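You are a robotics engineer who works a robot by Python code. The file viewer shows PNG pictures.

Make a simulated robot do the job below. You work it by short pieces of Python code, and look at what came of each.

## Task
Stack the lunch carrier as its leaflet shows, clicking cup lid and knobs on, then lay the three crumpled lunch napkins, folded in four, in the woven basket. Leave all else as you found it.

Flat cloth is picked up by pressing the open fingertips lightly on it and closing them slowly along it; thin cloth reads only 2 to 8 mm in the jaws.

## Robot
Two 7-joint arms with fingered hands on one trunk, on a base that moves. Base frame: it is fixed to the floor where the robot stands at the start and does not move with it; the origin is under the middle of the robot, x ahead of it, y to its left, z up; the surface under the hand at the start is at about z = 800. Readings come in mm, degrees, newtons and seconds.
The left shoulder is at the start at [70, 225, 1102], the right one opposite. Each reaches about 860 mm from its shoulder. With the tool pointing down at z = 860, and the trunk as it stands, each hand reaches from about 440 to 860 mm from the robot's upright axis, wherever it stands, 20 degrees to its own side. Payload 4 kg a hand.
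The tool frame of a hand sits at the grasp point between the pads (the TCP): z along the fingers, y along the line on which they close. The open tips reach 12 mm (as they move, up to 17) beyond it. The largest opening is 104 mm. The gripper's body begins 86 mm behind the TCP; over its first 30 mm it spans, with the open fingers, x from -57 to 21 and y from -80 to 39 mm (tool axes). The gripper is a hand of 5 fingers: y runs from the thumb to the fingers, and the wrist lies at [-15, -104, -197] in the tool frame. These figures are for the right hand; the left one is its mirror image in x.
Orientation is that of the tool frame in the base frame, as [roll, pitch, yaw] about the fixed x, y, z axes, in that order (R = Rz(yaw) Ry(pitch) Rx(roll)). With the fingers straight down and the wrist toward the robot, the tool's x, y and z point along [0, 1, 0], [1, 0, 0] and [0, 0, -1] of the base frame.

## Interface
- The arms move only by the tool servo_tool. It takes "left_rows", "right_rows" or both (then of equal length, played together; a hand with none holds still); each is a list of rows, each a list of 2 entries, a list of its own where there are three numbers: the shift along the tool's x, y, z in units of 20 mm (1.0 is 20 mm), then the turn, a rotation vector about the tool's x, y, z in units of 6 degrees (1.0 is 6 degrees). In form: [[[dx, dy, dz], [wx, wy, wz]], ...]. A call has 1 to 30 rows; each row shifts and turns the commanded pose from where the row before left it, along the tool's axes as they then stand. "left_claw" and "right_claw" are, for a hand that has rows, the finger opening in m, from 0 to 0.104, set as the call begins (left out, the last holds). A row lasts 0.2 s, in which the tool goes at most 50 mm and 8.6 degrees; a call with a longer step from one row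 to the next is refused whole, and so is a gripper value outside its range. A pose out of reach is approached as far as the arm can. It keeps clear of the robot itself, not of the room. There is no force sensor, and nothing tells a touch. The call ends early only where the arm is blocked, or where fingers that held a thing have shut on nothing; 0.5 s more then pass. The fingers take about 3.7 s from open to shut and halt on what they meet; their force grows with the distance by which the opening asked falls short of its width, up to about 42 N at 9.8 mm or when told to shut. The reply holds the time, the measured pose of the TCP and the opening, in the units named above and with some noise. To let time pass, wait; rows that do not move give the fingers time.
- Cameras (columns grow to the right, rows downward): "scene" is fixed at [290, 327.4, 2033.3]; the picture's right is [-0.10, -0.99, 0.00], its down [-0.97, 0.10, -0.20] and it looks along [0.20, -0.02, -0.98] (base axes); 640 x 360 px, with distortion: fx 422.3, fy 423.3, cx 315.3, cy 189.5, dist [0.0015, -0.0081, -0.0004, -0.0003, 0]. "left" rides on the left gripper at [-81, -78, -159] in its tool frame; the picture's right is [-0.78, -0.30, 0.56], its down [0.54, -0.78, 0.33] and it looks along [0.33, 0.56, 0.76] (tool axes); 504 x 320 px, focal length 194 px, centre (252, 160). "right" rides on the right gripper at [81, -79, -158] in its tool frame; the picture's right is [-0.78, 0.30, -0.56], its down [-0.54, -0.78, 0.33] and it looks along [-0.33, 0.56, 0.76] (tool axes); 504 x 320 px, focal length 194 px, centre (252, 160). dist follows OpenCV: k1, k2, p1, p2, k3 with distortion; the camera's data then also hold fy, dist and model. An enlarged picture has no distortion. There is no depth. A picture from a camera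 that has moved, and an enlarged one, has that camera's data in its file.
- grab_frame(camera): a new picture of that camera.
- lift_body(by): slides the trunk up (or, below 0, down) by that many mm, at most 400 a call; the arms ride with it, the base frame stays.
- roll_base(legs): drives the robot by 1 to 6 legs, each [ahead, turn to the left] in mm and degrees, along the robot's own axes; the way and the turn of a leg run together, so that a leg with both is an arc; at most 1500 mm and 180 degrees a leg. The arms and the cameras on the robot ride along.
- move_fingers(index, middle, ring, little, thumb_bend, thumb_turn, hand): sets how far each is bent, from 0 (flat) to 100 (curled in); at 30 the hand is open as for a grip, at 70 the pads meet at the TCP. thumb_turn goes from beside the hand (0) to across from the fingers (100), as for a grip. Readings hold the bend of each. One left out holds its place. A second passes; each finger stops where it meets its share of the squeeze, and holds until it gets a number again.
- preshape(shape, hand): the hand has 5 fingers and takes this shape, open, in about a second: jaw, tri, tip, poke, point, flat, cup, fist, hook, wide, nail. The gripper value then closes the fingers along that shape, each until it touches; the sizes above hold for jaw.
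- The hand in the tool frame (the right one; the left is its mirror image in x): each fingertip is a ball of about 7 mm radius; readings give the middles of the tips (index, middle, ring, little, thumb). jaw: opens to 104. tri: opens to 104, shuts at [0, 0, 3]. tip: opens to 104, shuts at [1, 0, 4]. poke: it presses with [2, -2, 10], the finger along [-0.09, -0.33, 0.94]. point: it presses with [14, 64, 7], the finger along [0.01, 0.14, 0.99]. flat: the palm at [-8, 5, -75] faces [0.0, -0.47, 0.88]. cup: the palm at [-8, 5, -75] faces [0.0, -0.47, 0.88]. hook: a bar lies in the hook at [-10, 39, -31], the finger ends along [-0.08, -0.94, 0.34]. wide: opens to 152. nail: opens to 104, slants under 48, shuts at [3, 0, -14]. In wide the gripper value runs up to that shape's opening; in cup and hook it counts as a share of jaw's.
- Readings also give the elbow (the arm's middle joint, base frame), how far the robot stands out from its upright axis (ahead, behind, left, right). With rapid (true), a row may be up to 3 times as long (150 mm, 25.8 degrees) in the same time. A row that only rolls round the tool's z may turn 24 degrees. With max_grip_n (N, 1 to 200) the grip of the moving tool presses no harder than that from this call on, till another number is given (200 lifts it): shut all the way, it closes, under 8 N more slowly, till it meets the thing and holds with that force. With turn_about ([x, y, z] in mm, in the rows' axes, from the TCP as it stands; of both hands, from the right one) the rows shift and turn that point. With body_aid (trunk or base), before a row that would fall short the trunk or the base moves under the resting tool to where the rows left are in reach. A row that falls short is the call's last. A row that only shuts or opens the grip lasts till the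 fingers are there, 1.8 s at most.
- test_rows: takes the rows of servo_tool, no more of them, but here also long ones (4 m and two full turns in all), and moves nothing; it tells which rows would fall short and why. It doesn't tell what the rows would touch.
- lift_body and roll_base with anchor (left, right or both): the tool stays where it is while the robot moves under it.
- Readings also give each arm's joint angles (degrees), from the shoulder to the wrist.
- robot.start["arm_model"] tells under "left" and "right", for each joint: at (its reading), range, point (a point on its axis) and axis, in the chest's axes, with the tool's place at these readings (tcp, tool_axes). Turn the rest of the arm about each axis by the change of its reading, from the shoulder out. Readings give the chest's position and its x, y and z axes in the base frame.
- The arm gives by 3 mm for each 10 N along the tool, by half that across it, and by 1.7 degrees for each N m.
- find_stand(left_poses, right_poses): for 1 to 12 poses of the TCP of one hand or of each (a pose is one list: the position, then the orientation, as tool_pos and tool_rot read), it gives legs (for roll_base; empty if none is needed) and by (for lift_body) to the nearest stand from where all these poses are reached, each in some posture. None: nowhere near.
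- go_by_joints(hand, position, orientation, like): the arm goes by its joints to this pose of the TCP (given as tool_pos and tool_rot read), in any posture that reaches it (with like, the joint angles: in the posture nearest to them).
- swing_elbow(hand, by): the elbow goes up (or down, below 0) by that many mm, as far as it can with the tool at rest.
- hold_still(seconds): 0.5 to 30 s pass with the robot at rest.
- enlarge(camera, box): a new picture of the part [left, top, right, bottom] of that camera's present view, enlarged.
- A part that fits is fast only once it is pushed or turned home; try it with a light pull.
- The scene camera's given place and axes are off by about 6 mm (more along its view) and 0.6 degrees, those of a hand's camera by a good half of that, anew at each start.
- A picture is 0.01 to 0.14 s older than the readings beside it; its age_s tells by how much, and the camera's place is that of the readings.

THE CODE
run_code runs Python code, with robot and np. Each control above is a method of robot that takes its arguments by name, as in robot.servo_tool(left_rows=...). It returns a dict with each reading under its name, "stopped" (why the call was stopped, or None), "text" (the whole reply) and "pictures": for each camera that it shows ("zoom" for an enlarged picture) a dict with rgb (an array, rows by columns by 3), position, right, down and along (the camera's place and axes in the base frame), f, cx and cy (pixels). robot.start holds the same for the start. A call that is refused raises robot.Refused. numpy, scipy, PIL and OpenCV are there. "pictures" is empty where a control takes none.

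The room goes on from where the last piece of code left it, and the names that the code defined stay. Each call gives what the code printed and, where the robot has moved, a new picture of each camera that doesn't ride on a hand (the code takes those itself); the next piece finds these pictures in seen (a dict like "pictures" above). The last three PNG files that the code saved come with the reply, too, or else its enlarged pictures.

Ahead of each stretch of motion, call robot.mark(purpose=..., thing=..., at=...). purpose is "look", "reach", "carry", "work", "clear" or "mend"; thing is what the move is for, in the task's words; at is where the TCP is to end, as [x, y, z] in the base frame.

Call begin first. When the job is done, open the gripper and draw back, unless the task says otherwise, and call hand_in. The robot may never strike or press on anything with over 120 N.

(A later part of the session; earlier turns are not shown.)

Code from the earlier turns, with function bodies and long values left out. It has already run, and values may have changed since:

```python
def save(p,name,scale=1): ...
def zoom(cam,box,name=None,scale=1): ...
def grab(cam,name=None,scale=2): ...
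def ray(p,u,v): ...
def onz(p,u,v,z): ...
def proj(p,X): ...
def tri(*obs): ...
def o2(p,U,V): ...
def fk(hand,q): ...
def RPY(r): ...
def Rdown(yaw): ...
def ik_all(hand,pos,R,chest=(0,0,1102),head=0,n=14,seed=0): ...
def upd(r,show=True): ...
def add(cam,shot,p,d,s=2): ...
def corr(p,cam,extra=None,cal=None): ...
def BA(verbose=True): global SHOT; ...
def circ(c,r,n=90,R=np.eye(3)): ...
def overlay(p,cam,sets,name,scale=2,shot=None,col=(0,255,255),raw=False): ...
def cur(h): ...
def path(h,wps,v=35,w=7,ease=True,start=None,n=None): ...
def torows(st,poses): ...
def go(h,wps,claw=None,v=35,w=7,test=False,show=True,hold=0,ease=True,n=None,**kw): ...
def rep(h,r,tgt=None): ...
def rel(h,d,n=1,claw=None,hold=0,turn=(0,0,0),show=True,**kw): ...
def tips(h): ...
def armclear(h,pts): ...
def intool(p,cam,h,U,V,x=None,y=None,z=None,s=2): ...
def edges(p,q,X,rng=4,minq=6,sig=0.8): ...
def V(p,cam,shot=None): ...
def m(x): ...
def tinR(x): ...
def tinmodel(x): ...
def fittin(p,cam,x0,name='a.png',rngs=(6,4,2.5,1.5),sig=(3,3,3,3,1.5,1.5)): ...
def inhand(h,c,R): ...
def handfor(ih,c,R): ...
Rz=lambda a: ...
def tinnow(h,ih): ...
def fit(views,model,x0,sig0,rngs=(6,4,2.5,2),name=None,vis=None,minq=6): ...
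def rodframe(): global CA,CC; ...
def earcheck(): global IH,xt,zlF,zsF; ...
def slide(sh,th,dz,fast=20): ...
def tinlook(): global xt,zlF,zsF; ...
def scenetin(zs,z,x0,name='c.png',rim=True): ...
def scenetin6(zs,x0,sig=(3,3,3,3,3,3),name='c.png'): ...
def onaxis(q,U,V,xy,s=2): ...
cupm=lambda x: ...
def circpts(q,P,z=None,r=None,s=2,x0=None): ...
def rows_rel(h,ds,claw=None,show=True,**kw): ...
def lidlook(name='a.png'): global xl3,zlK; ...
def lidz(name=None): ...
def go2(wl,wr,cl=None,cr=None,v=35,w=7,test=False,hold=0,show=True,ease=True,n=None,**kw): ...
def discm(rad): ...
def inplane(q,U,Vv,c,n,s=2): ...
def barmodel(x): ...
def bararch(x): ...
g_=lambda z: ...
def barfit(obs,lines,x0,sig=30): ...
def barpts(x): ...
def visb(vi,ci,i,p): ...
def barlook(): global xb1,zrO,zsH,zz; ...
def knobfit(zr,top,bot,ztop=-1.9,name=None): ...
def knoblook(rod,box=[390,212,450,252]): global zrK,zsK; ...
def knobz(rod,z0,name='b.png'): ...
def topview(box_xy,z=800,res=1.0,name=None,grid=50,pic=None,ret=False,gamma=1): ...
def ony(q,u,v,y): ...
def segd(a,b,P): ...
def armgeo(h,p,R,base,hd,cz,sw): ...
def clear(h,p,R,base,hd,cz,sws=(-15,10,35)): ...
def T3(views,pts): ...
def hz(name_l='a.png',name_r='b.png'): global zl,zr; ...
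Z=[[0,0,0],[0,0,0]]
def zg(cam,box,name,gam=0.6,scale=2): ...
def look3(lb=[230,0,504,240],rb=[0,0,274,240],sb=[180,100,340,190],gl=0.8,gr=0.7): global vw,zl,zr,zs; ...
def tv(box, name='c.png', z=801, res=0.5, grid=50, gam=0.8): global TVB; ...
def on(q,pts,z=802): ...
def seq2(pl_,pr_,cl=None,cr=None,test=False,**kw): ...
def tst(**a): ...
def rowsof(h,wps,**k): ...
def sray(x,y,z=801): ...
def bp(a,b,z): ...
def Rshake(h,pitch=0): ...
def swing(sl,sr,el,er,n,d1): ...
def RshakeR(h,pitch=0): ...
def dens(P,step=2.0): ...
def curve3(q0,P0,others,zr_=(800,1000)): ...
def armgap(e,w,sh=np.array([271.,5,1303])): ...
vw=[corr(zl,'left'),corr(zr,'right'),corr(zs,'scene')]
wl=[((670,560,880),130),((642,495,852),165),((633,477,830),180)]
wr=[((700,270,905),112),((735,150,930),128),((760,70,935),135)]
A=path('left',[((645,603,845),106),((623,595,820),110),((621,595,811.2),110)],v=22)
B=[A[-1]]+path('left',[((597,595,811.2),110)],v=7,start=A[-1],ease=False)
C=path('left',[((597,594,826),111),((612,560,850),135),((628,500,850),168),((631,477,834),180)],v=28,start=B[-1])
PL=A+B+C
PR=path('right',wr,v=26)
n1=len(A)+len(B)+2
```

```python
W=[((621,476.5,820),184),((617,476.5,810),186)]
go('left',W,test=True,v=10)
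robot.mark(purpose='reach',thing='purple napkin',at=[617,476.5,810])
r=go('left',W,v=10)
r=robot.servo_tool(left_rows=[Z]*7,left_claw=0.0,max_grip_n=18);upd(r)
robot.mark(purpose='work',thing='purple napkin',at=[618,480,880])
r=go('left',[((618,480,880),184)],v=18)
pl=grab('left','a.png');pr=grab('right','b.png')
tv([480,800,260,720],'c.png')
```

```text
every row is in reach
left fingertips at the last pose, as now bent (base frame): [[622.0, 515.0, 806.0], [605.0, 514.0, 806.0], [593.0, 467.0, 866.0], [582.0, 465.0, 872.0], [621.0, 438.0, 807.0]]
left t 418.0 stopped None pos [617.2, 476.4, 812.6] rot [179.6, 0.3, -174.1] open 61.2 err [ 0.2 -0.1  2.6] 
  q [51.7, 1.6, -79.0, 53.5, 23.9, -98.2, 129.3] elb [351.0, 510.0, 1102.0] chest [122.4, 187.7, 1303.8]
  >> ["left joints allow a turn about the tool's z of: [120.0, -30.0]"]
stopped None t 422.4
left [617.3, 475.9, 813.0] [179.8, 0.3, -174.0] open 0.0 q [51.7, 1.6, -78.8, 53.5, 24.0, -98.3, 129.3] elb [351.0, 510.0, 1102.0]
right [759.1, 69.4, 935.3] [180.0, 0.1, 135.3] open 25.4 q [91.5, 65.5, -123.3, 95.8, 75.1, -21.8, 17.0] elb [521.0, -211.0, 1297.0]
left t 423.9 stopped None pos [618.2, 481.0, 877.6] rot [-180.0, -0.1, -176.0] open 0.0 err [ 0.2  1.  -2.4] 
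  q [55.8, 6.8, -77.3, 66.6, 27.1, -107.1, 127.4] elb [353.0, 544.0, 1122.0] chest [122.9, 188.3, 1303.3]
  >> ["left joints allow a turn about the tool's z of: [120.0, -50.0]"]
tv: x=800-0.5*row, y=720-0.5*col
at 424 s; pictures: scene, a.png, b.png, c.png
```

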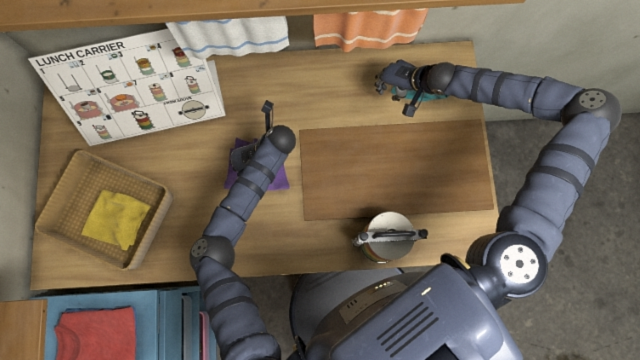

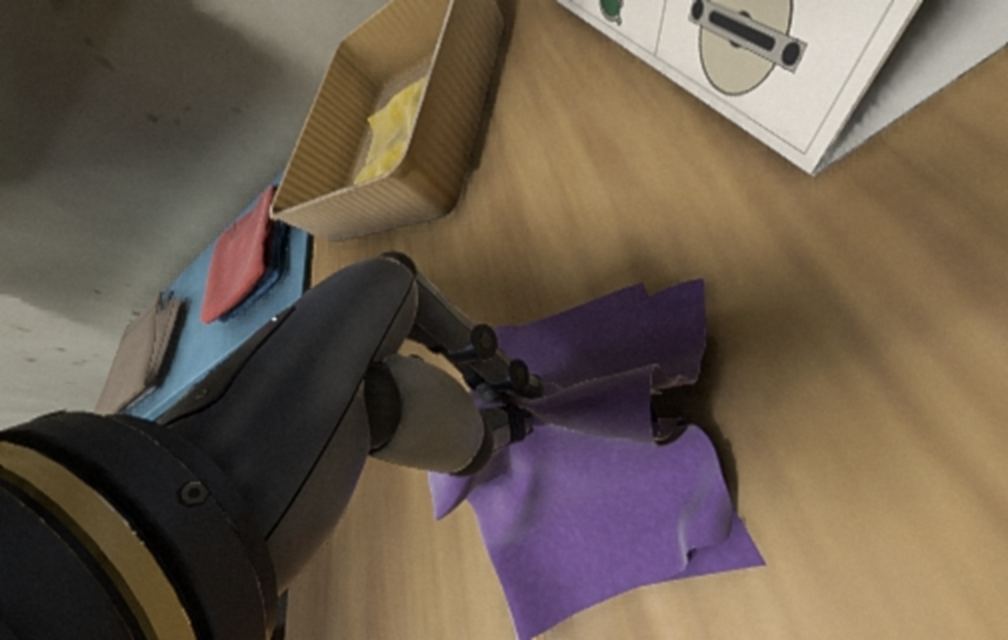

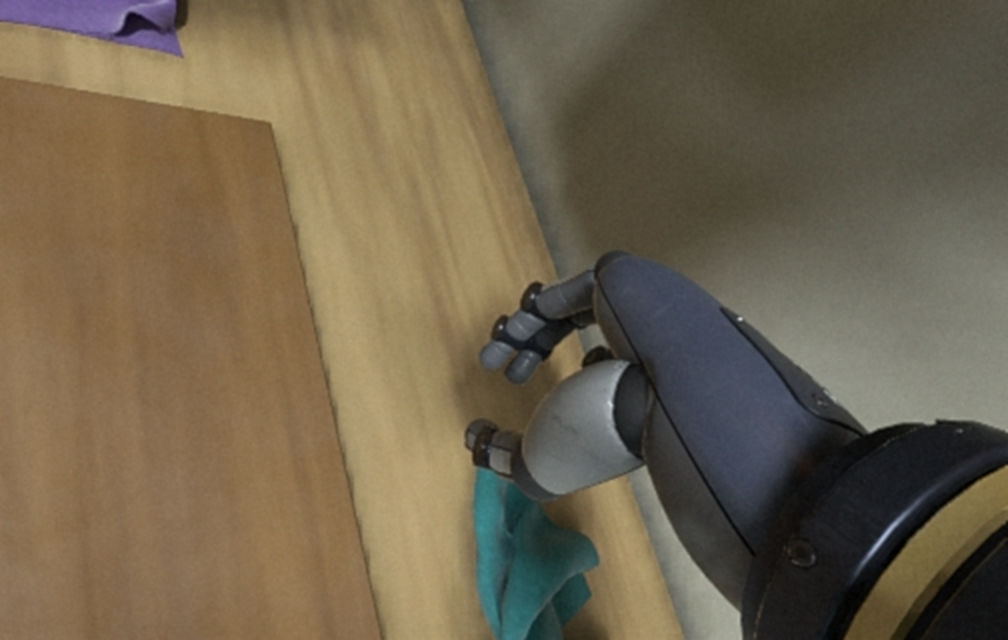

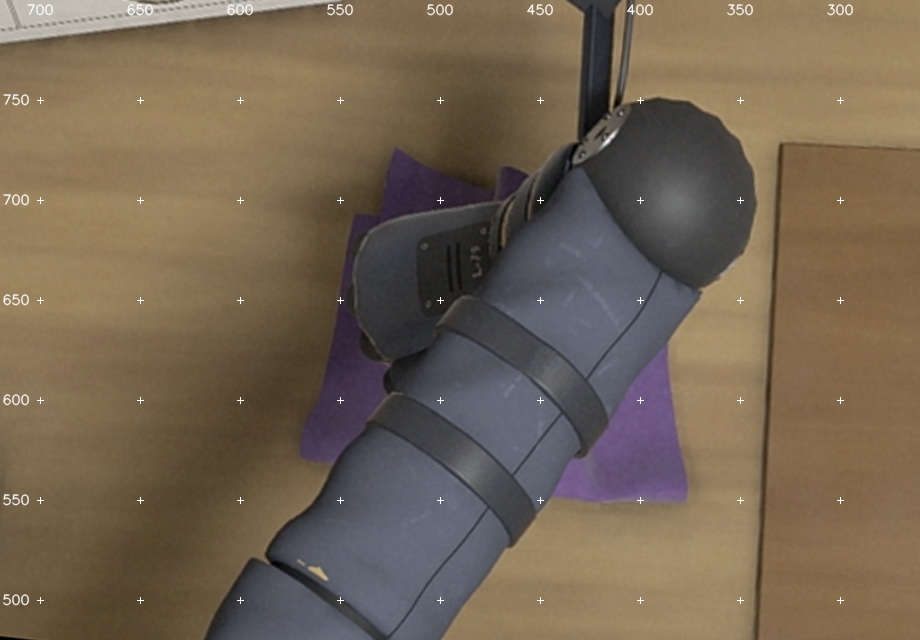

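```python
look3(lb=[240,130,400,300],rb=[0,0,120,60],sb=[215,125,305,200],gl=0.5,gr=0.5)
```

```text
at 424 s; pictures: a.png, b.png, c.png
```

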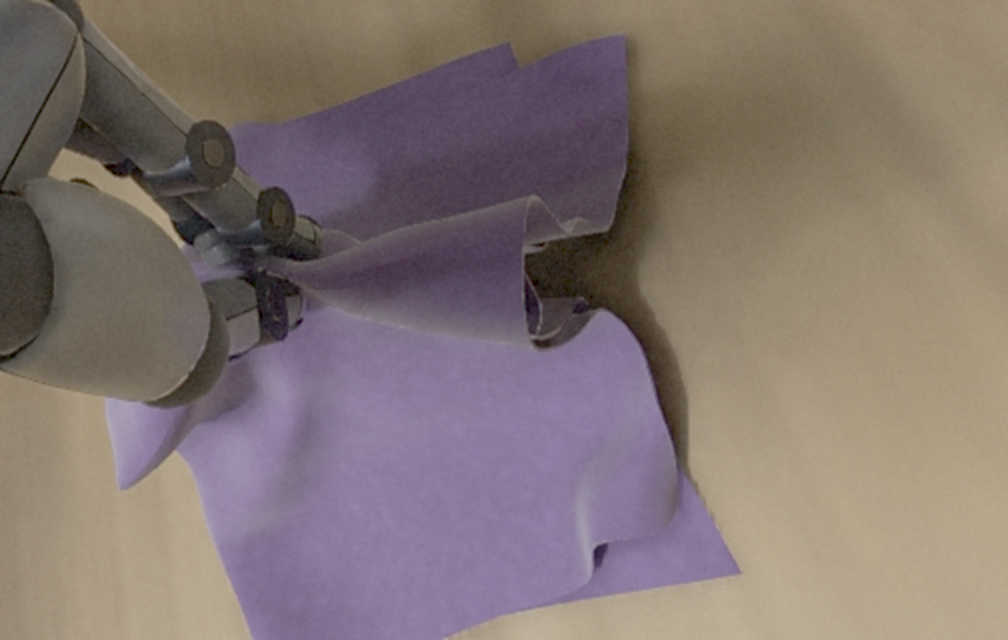

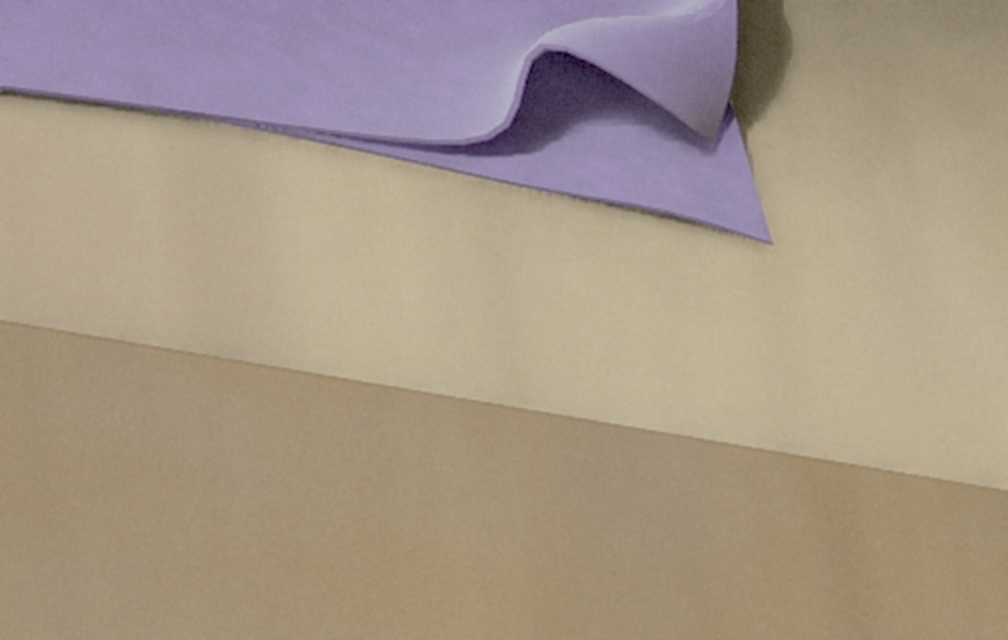

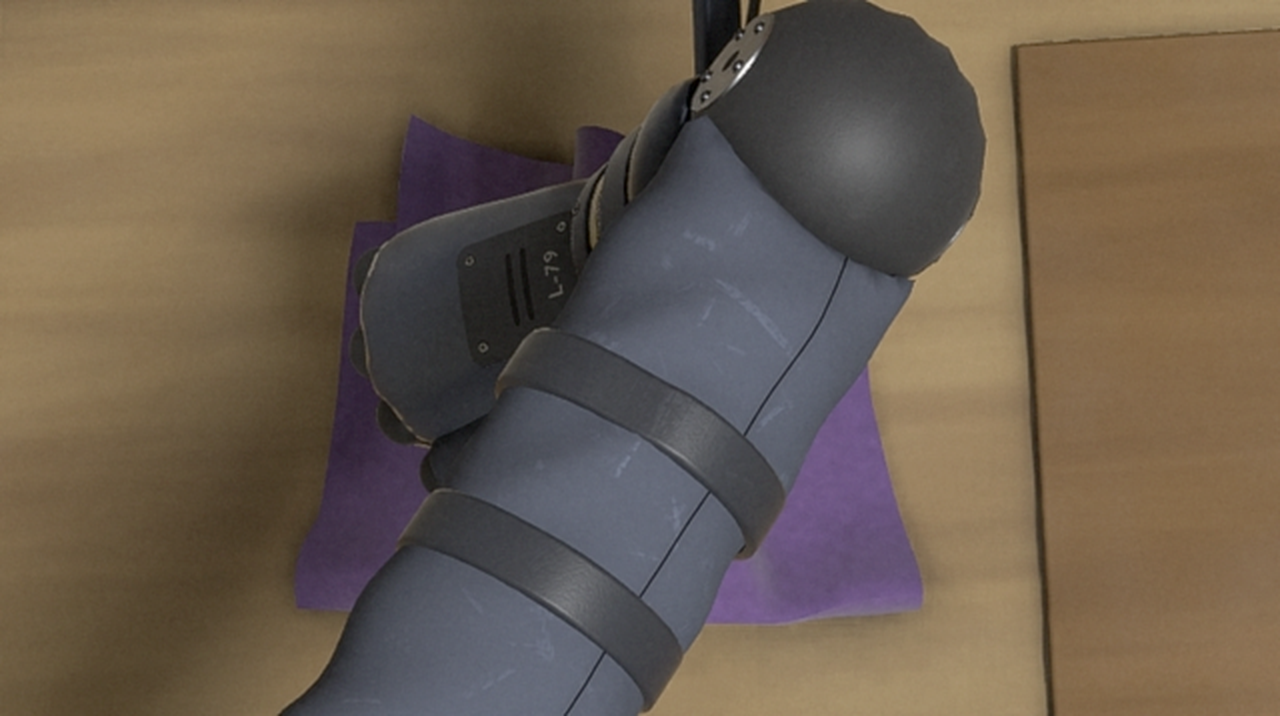

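```python
W=[((618,510,925),180),((615,555,958),174),((610,590,972),170)]
go('left',W,test=True,v=22)
robot.mark(purpose='carry',thing='purple napkin',at=[610,590,972])
r=go('left',W,v=22)
pl=grab('left');pr=grab('right')
look3(lb=[170,110,400,290],rb=[0,0,200,130],sb=[165,120,275,200],gl=0.5,gr=0.5)
```

```text
every row is in reach
left fingertips at the last pose, as now bent (base frame): [[619.0, 586.0, 970.0], [601.0, 592.0, 968.0], [585.0, 590.0, 1037.0], [572.0, 590.0, 1042.0], [606.0, 578.0, 969.0]]
left t 426.2 stopped None pos [609.5, 589.5, 971.4] rot [179.9, 0.0, 170.2] open 0.0 err [-0.5 -0.5 -0.6] 
  q [64.0, 27.1, -75.5, 86.1, 32.4, -104.7, 109.8] elb [310.0, 648.0, 1175.0] chest [122.9, 188.3, 1302.8]
  >> ["left joints allow a turn about the tool's z of: [200.0, -100.0]"]
at 427 s; pictures: scene, a.png, b.png, c.png
```

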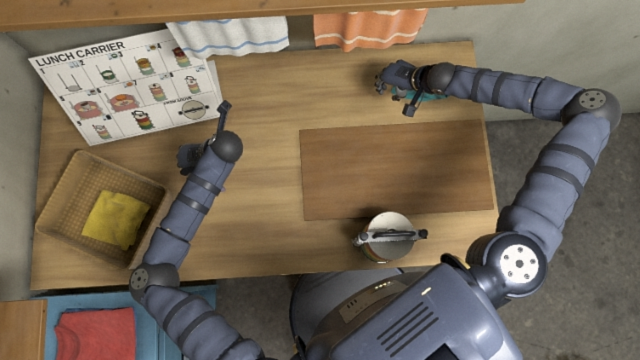

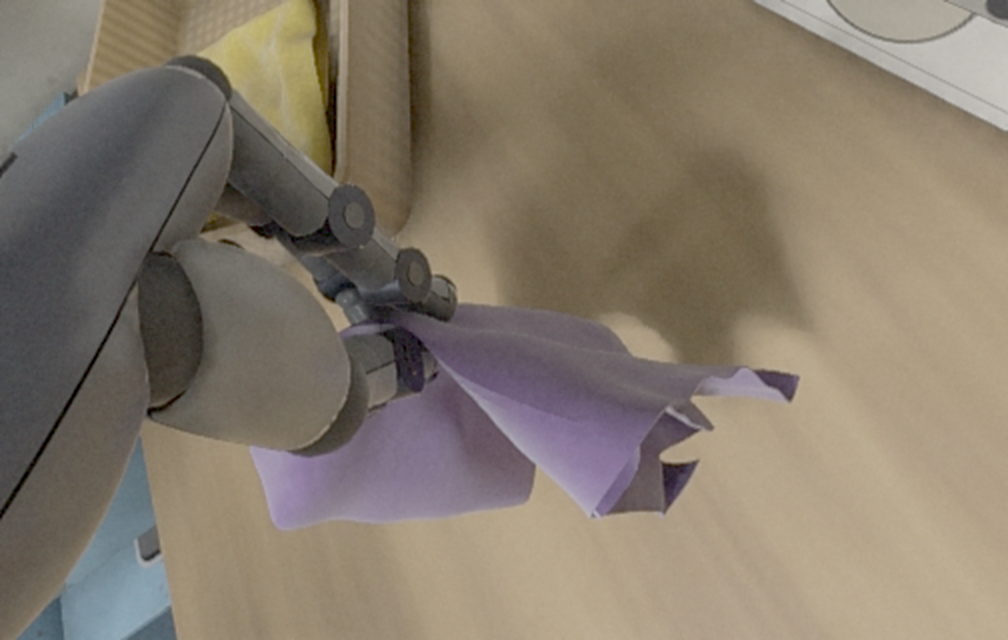

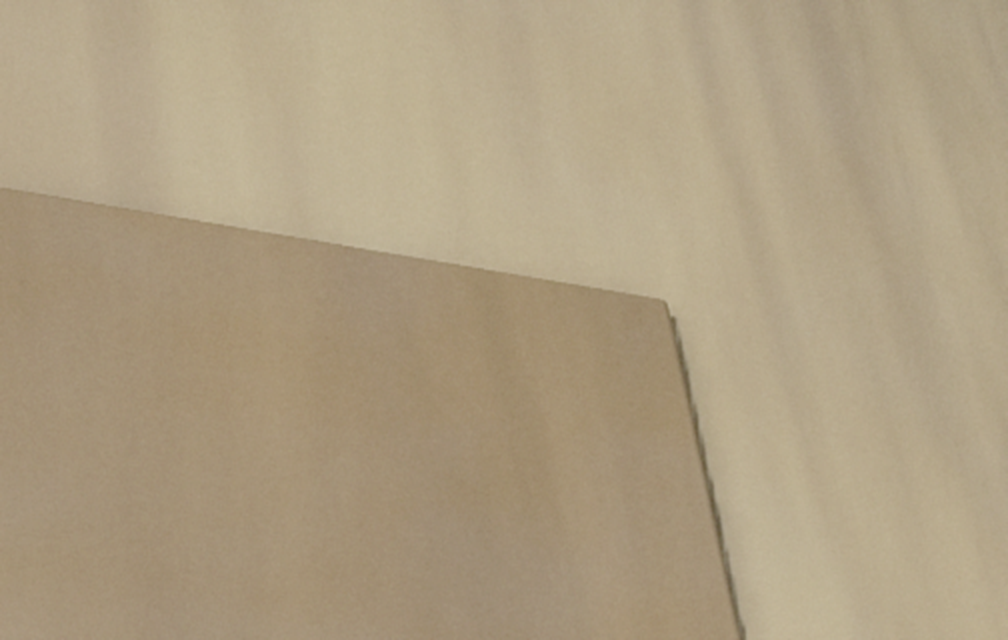

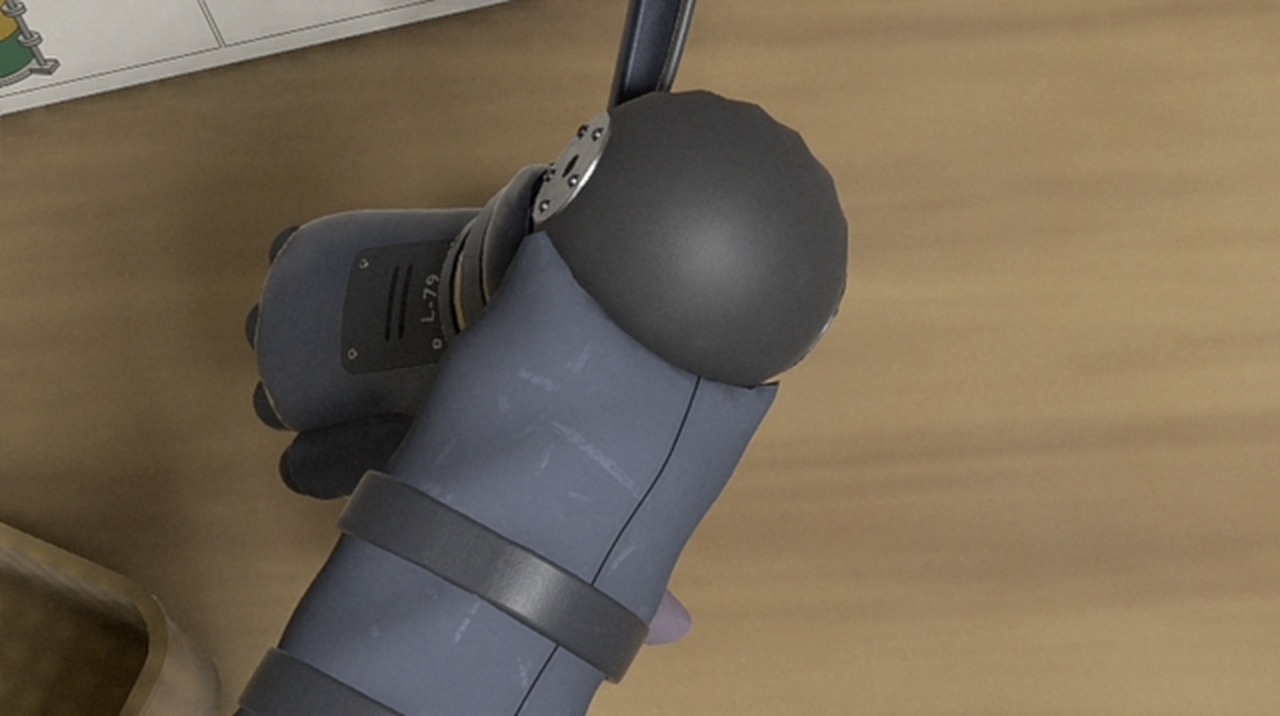

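```python
W=[((560,660,990),160),(bp(-150,-15,985),152),(bp(-100,0,945),150),(bp(-60,5,892),150),(bp(-20,8,857),150),(bp(30,10,843),150)]
go('left',W,test=True,v=22)
robot.mark(purpose='carry',thing='purple napkin',at=[float(v) for v in bp(30,10,843)])
r=go('left',W,v=22)
pl=grab('left','a.png')
zl=zg('left',[170,130,400,320],'b.png',0.5)
zs=zg('scene',[30,140,180,280],'c.png',0.7)
```

```text
every row is in reach
left fingertips at the last pose, as now bent (base frame): [[548.0, 921.0, 841.0], [533.0, 934.0, 839.0], [517.0, 938.0, 908.0], [506.0, 942.0, 913.0], [533.0, 919.0, 840.0]]
left t 432.3 stopped None pos [540.3, 928.1, 843.0] rot [-179.8, 0.1, 149.8] open 0.0 err [1.  0.1 0. ] 
  q [56.8, 41.5, -73.1, 36.6, 49.8, -38.4, 50.8] elb [234.0, 695.0, 1165.0] chest [122.9, 188.2, 1302.8]
  >> ["left joints allow a turn about the tool's z of: [10.0, -30.0]"]
at 432 s; pictures: scene, a.png, b.png, c.png
```

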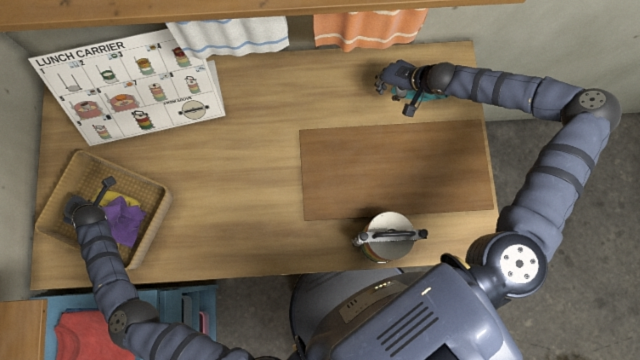

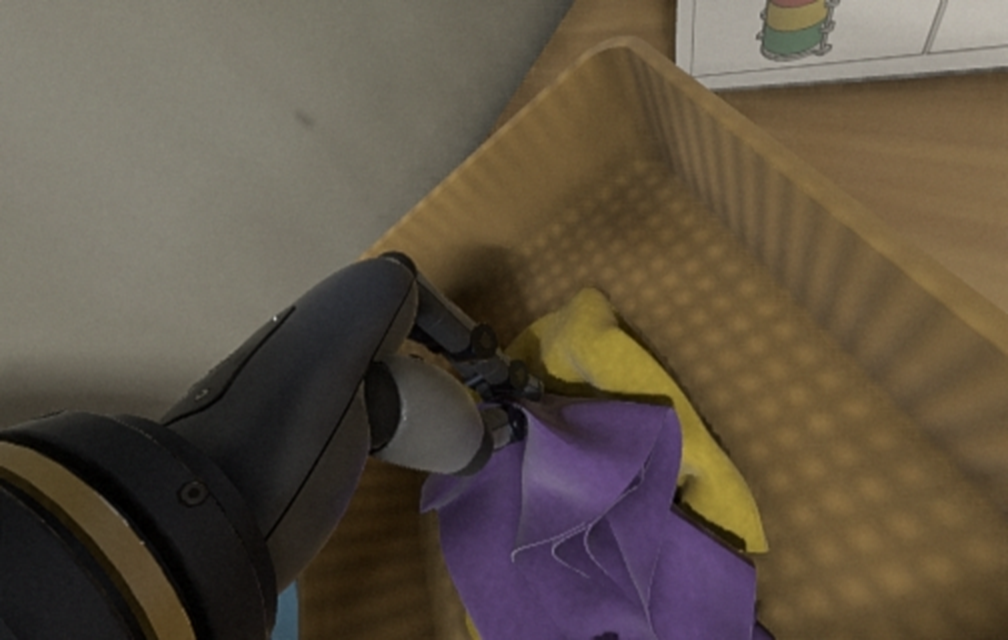

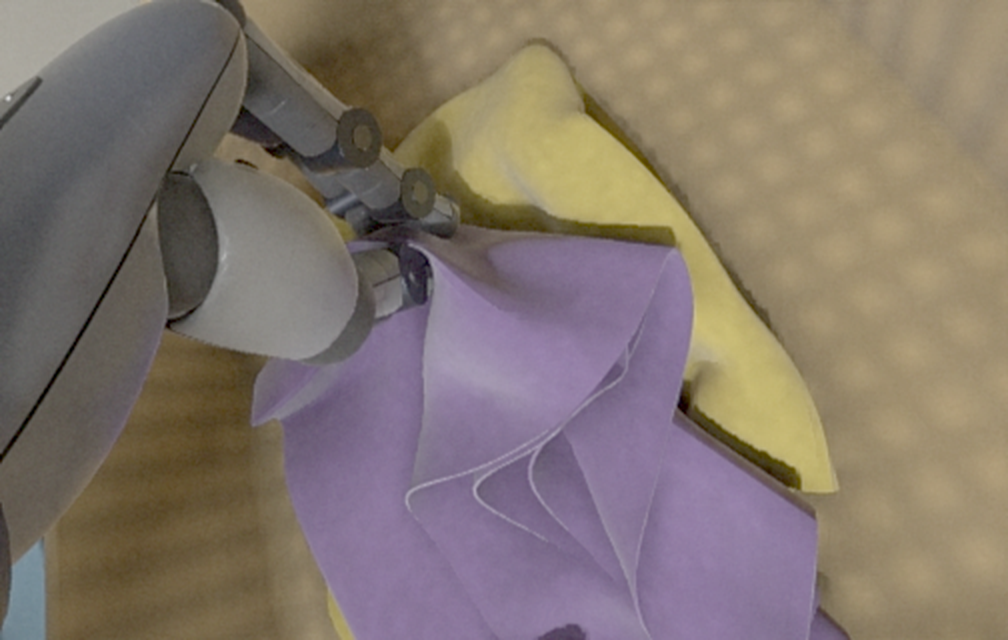

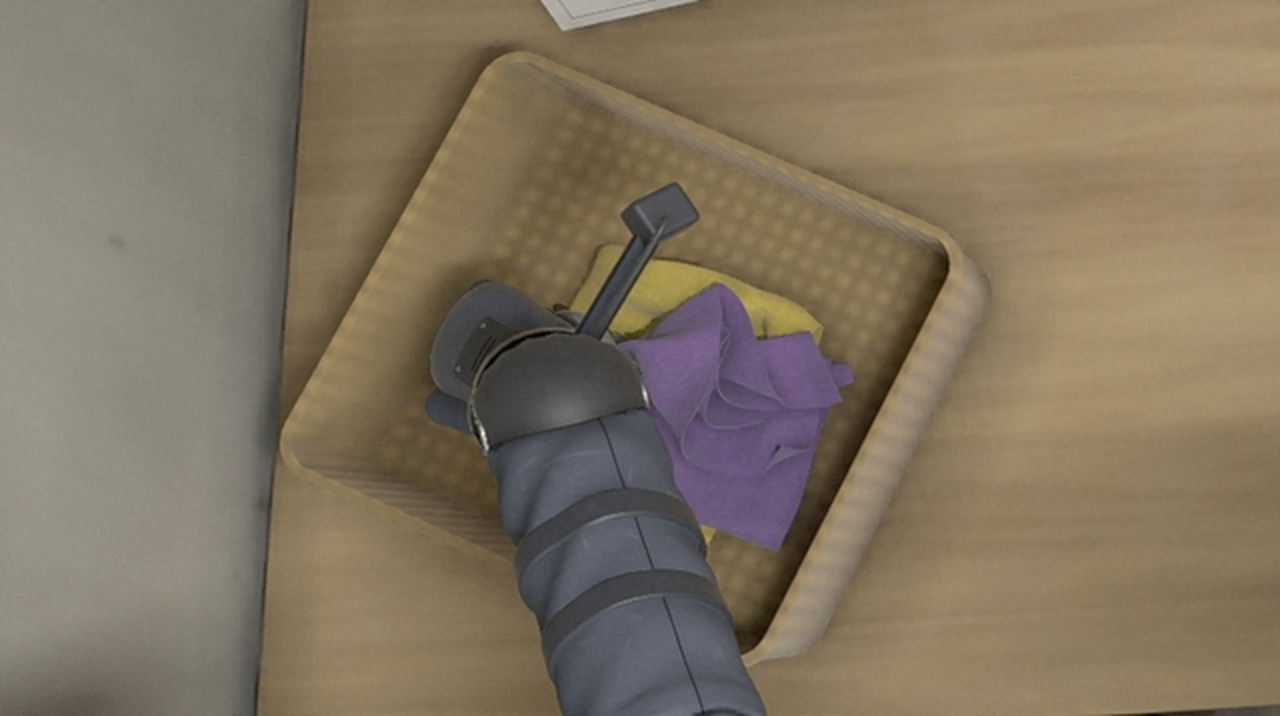

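```python
robot.mark(purpose='clear',thing='purple napkin',at=[float(v) for v in bp(30,0,900)])
r=go('left',[(bp(34,10,839),150)],claw=50,n=5)
r=go('left',[(bp(37,10,865),150),(bp(30,0,900),150)],v=18)
pl=grab('left','a.png')
zl=zg('left',[190,130,420,320],'b.png',0.5)
zs=zg('scene',[70,175,160,255],'c.png',0.7)
```

```text
left t 434.4 stopped None pos [541.2, 932.2, 839.0] rot [-179.8, 0.0, 149.8] open 49.5 err [-0.1  0.8  0. ] 
  q [57.0, 39.9, -72.7, 32.9, 51.0, -37.1, 48.2] elb [242.0, 690.0, 1163.0] chest [122.9, 188.3, 1302.8]
  >> ["left joints allow a turn about the tool's z of: [10.0, -30.0]"]
left t 435.8 stopped None pos [548.3, 922.4, 900.0] rot [179.7, -0.2, 150.3] open 49.5 err [ 0.3 -0.6  0. ] 
  q [61.3, 47.4, -75.2, 49.2, 47.7, -46.7, 56.4] elb [215.0, 715.0, 1194.0] chest [122.8, 188.2, 1303.7]
  >> ["left joints allow a turn about the tool's z of: [30.0, -40.0]"]
at 436 s; pictures: scene, a.png, b.png, c.png
```

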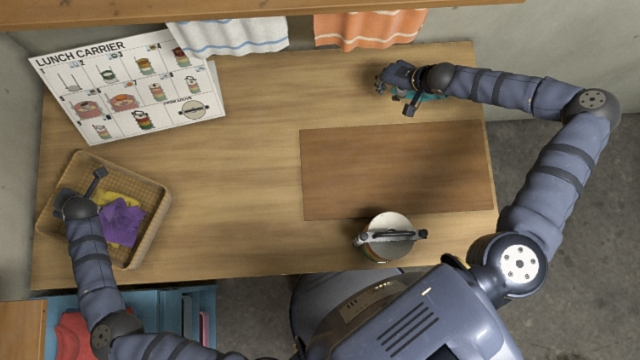

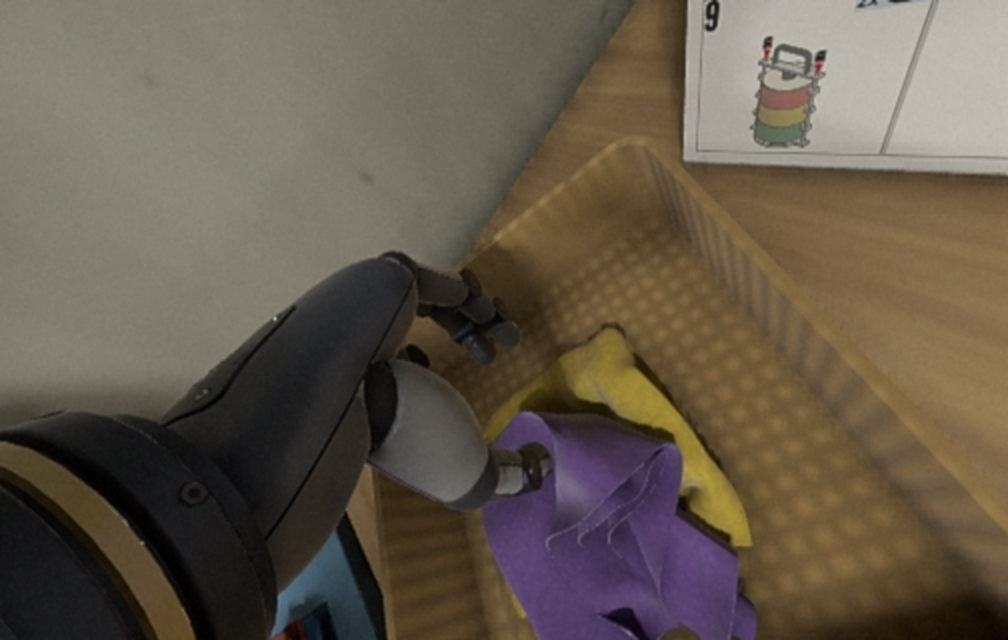

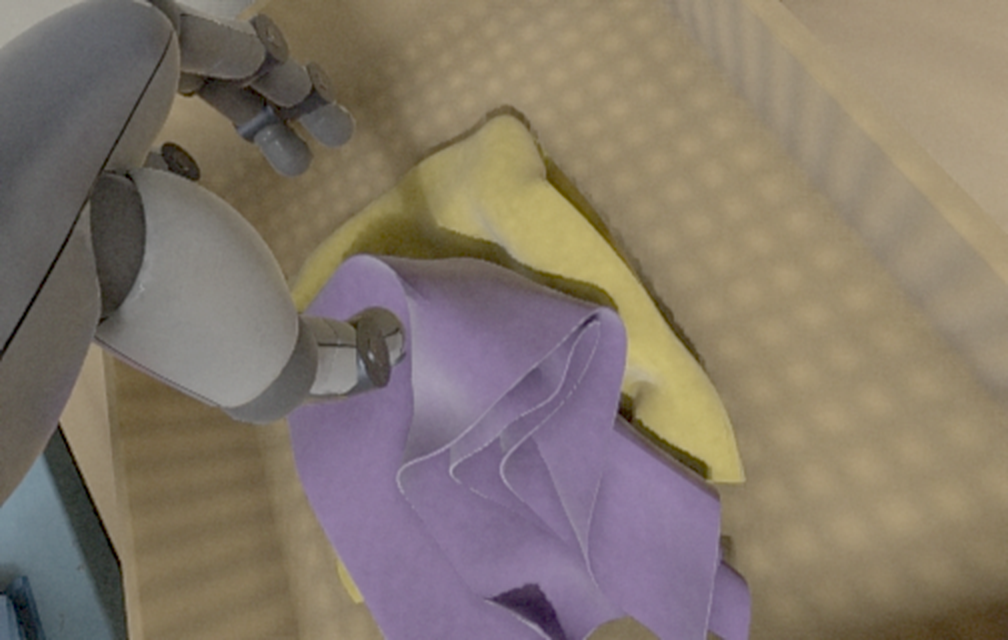

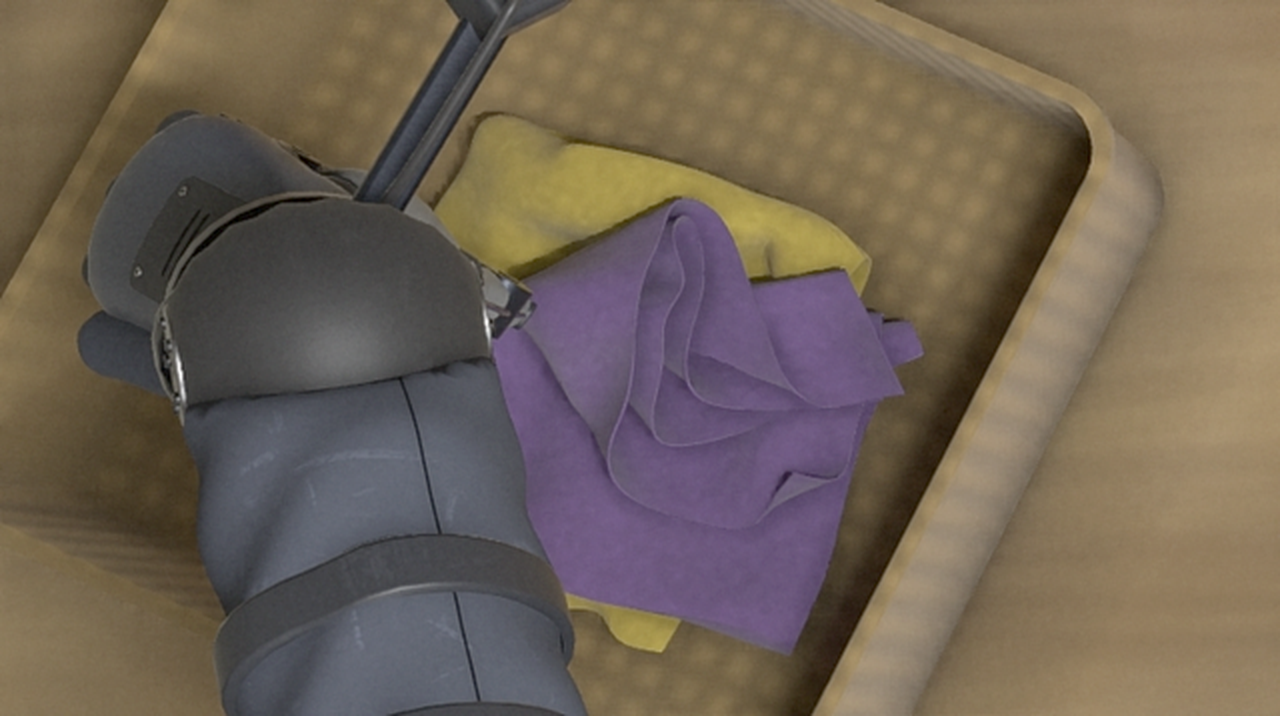

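```python
vw=[corr(zl,'left'),corr(zs,'scene')]
def ab(P): 
    d=np.array(P[:2])-np.array([533,897]); return np.round([d@np.array([0.5,0.866]),d@np.array([-0.866,0.5]),P[2]],1)
for nm,a,b in [('tip outer',(603,310),(683,200)),('tip inner',(597,322),(680,218)),('crest1',(398,478),(610,468)),('crest2',(450,470),(655,435)),('crest3',(502,470),(688,385)),('4th',(590,575),(800,400)),('corner',(720,497),(845,270)),('ycorner',(743,482),(868,262)),('ytip',(507,108),(492,114)),('notch',(617,415),(750,282))]:
    X,e=T3(vw,[a,b]); print(nm,X,ab(X),np.round(e,1))
for nm,p,z in [('apex',(365,258),835),('ridge',(470,258),835)]:
    print(nm,ab(np.r_[on(vw[0],[p],z)[0],z]))
for nm,p,z in [('nearcorner',(790,652),818),('c1',(750,525),830),('c1b',(840,478),825),('c3',(902,395),820),('c4',(922,355),810)]:
    print(nm,ab(np.r_[on(vw[1],[p],z)[0],z]))
```

```text
tip outer [569.3 862.3 838.9] [-11.9 -48.8 838.9] [0.8 0.8]
tip inner [564.5 863.1 837.3] [-13.6 -44.2 837.3] [0.2 0.2]
crest1 [485.6 885.9 840.9] [-33.3  35.5 840.9] [0.7 0.7]
crest2 [496.3 876.6 830.2] [-36.   21.6 830.2] [0.8 0.8]
crest3 [510.2 862.8 835.9] [-41.    2.6 835.9] [0.3 0.3]
4th [503.1 830.9 827.2] [-72.2  -7.2 827.2] [0. 0.]
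corner [544.  816.3 825.3] [-64.4 -49.9 825.3] [0.2 0.2]
ycorner [549.  814.3 811.2] [-63.6 -55.2 811.2] [0.1 0.1]
ytip [613.8 939.9 807.2] [ 77.6 -48.5 807.2] [2.1 2.1]
notch [543.8 847.2 824.1] [-37.7 -34.3 824.1] [0. 0.]
apex [ 41.1  24.1 835. ]
ridge [ 22.3 -15.  835. ]
nearcorner [-103.8   65.6  818. ]
c1 [-78.   34.2 830. ]
c1b [-94.9   9.9 825. ]
c3 [-98.2 -21.3 820. ]
c4 [-93.7 -35.1 810. ]
at 436 s; pictures: none, as the robot has not moved
```

```python
W=[(bp(8,-16,888),132),(bp(-10,-28,866),114)]
go('left',W,test=True,v=20)
robot.mark(purpose='mend',thing='purple napkin',at=[float(v) for v in bp(-10,-28,866)])
r=go('left',W,v=20,claw=42)
pl=grab('left','a.png')
zl2=zg('left',[190,130,400,300],'b.png',0.5)
zs2=zg('scene',[70,175,160,255],'c.png',0.7)
```

```text
every row is in reach
left fingertips at the last pose, as now bent (base frame): [[585.0, 879.0, 862.0], [578.0, 895.0, 862.0], [536.0, 894.0, 922.0], [530.0, 904.0, 928.0], [522.0, 861.0, 863.0]]
left t 437.7 stopped None pos [552.7, 874.2, 866.1] rot [-180.0, 0.3, 114.0] open 42.1 err [ 0.5 -0.1  0.1] 
  q [55.1, 49.7, -71.8, 49.9, 78.1, -32.0, 1.6] elb [193.0, 716.0, 1178.0] chest [122.9, 188.3, 1303.7]
  >> ["left joints allow a turn about the tool's z of: [0.0, 0.0]"]
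at 438 s; pictures: scene, a.png, b.png, c.png
```

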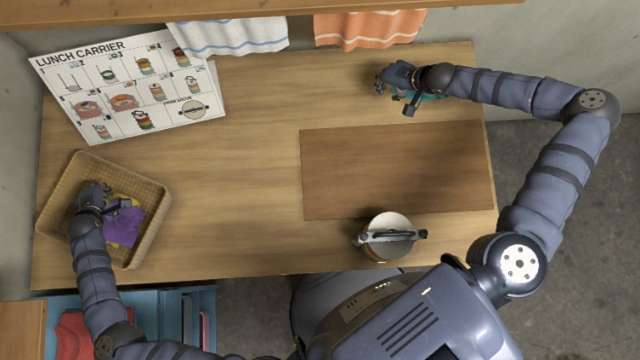

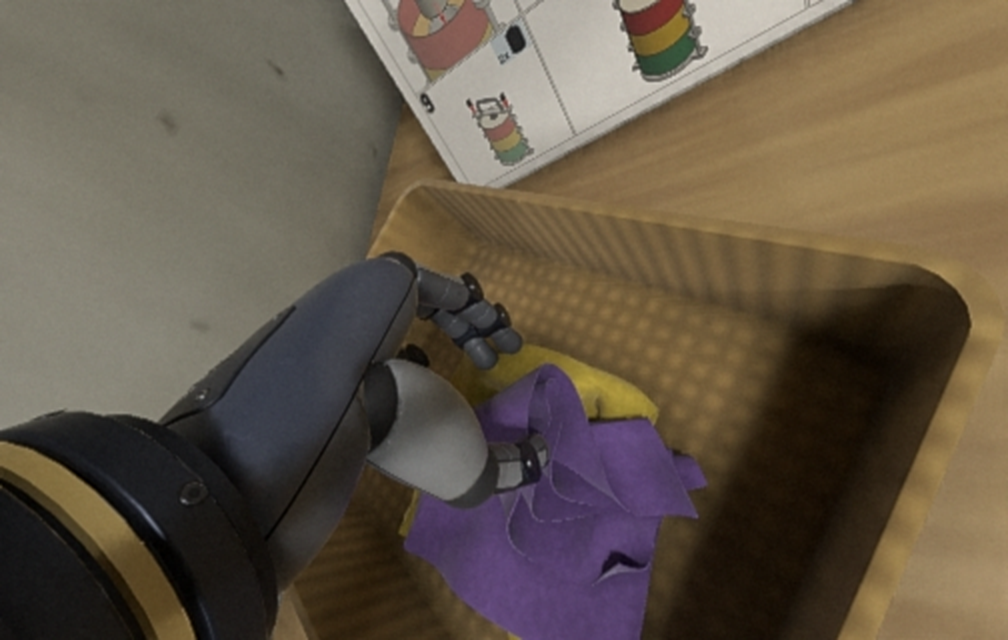

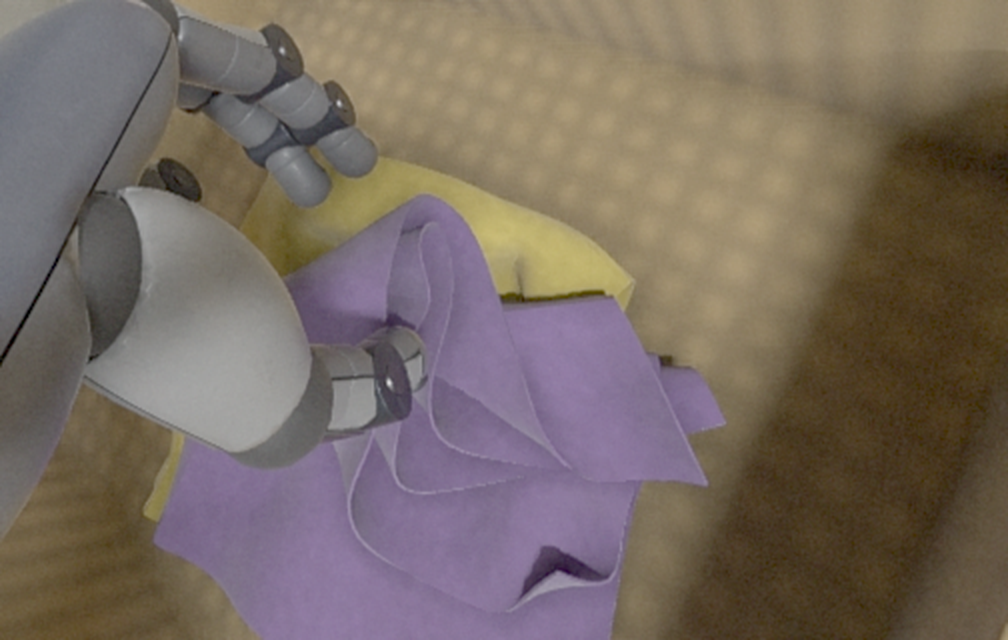

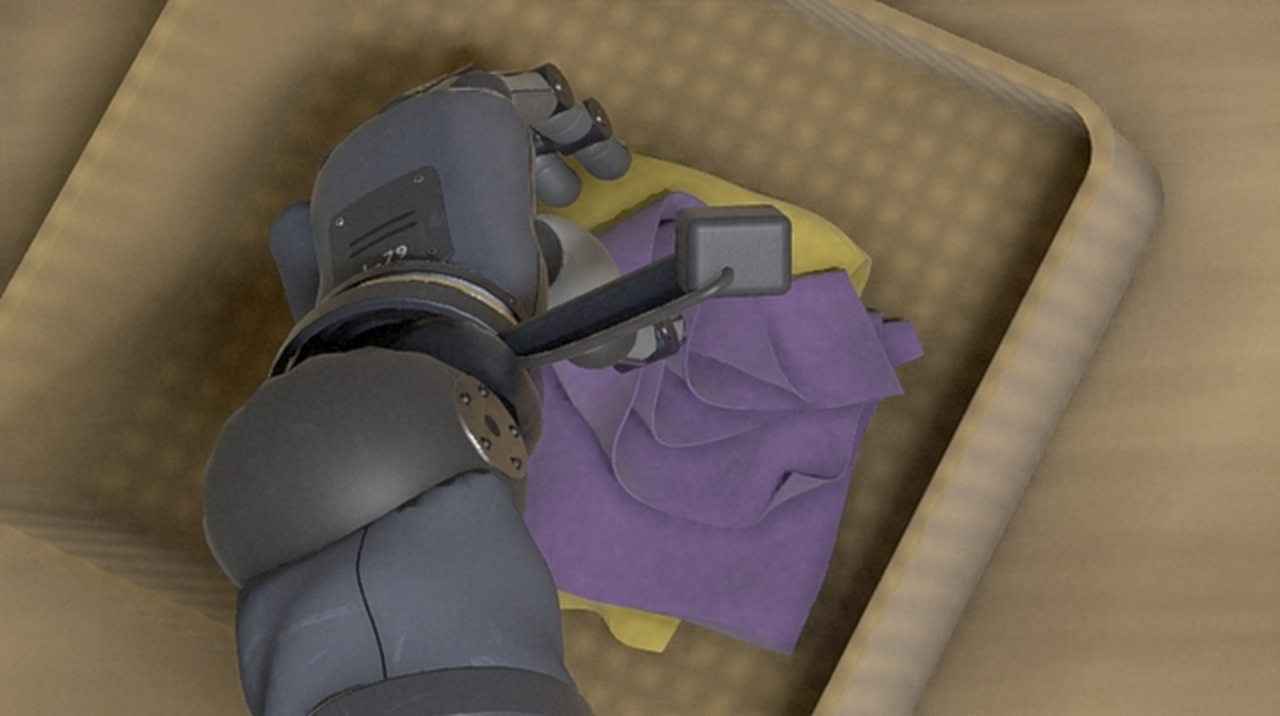

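```python
W=[(bp(-13,-32,850),123),(bp(-14,-33,833),125)]
go('left',W,test=True,v=12)
robot.mark(purpose='mend',thing='purple napkin',at=[float(v) for v in bp(-14,-33,833)])
r=go('left',W,v=12,claw=48)
zl=zg('left',[190,130,400,300],'a.png',0.5)
r=robot.servo_tool(left_rows=[Z]*6,left_claw=0.0,max_grip_n=14);upd(r)
r=go('left',[(bp(-4,-42,858),130)],v=10)
zl2=zg('left',[190,130,420,320],'b.png',0.5)
zs2=zg('scene',[70,175,160,255],'c.png',0.7)
```

```text
every row is in reach
left fingertips at the last pose, as now bent (base frame): [[582.0, 878.0, 829.0], [572.0, 892.0, 829.0], [534.0, 885.0, 888.0], [527.0, 894.0, 894.0], [530.0, 852.0, 830.0]]
left t 439.0 stopped None pos [554.3, 868.4, 832.7] rot [-180.0, 0.1, 124.7] open 47.6 err [-0.3  0.  -0.3] 
  q [54.5, 46.7, -77.0, 48.8, 62.5, -29.3, 27.5] elb [205.0, 707.0, 1167.0] chest [122.9, 188.3, 1303.3]
  >> ["left joints allow a turn about the tool's z of: [0.0, -70.0]"]
stopped None t 443.1
left [554.3, 868.4, 832.9] [179.9, 0.0, 124.6] open 0.0 q [54.5, 46.7, -77.0, 48.9, 62.5, -29.3, 27.5] elb [205.0, 707.0, 1168.0]
right [759.5, 69.8, 935.0] [180.0, 0.1, 135.3] open 25.4 q [91.6, 65.6, -123.3, 95.8, 75.1, -21.9, 16.9] elb [521.0, -211.0, 1297.0]
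left t 444.6 stopped None pos [567.0, 872.5, 857.6] rot [180.0, 0.0, 130.1] open 0.0 err [-0.4 -0.  -0.4] 
  q [57.1, 46.4, -76.2, 50.5, 56.1, -34.9, 37.1] elb [212.0, 709.0, 1176.0] chest [123.1, 188.3, 1303.3]
  >> ["left joints allow a turn about the tool's z of: [10.0, -60.0]"]
at 445 s; pictures: scene, a.png, b.png, c.png
```

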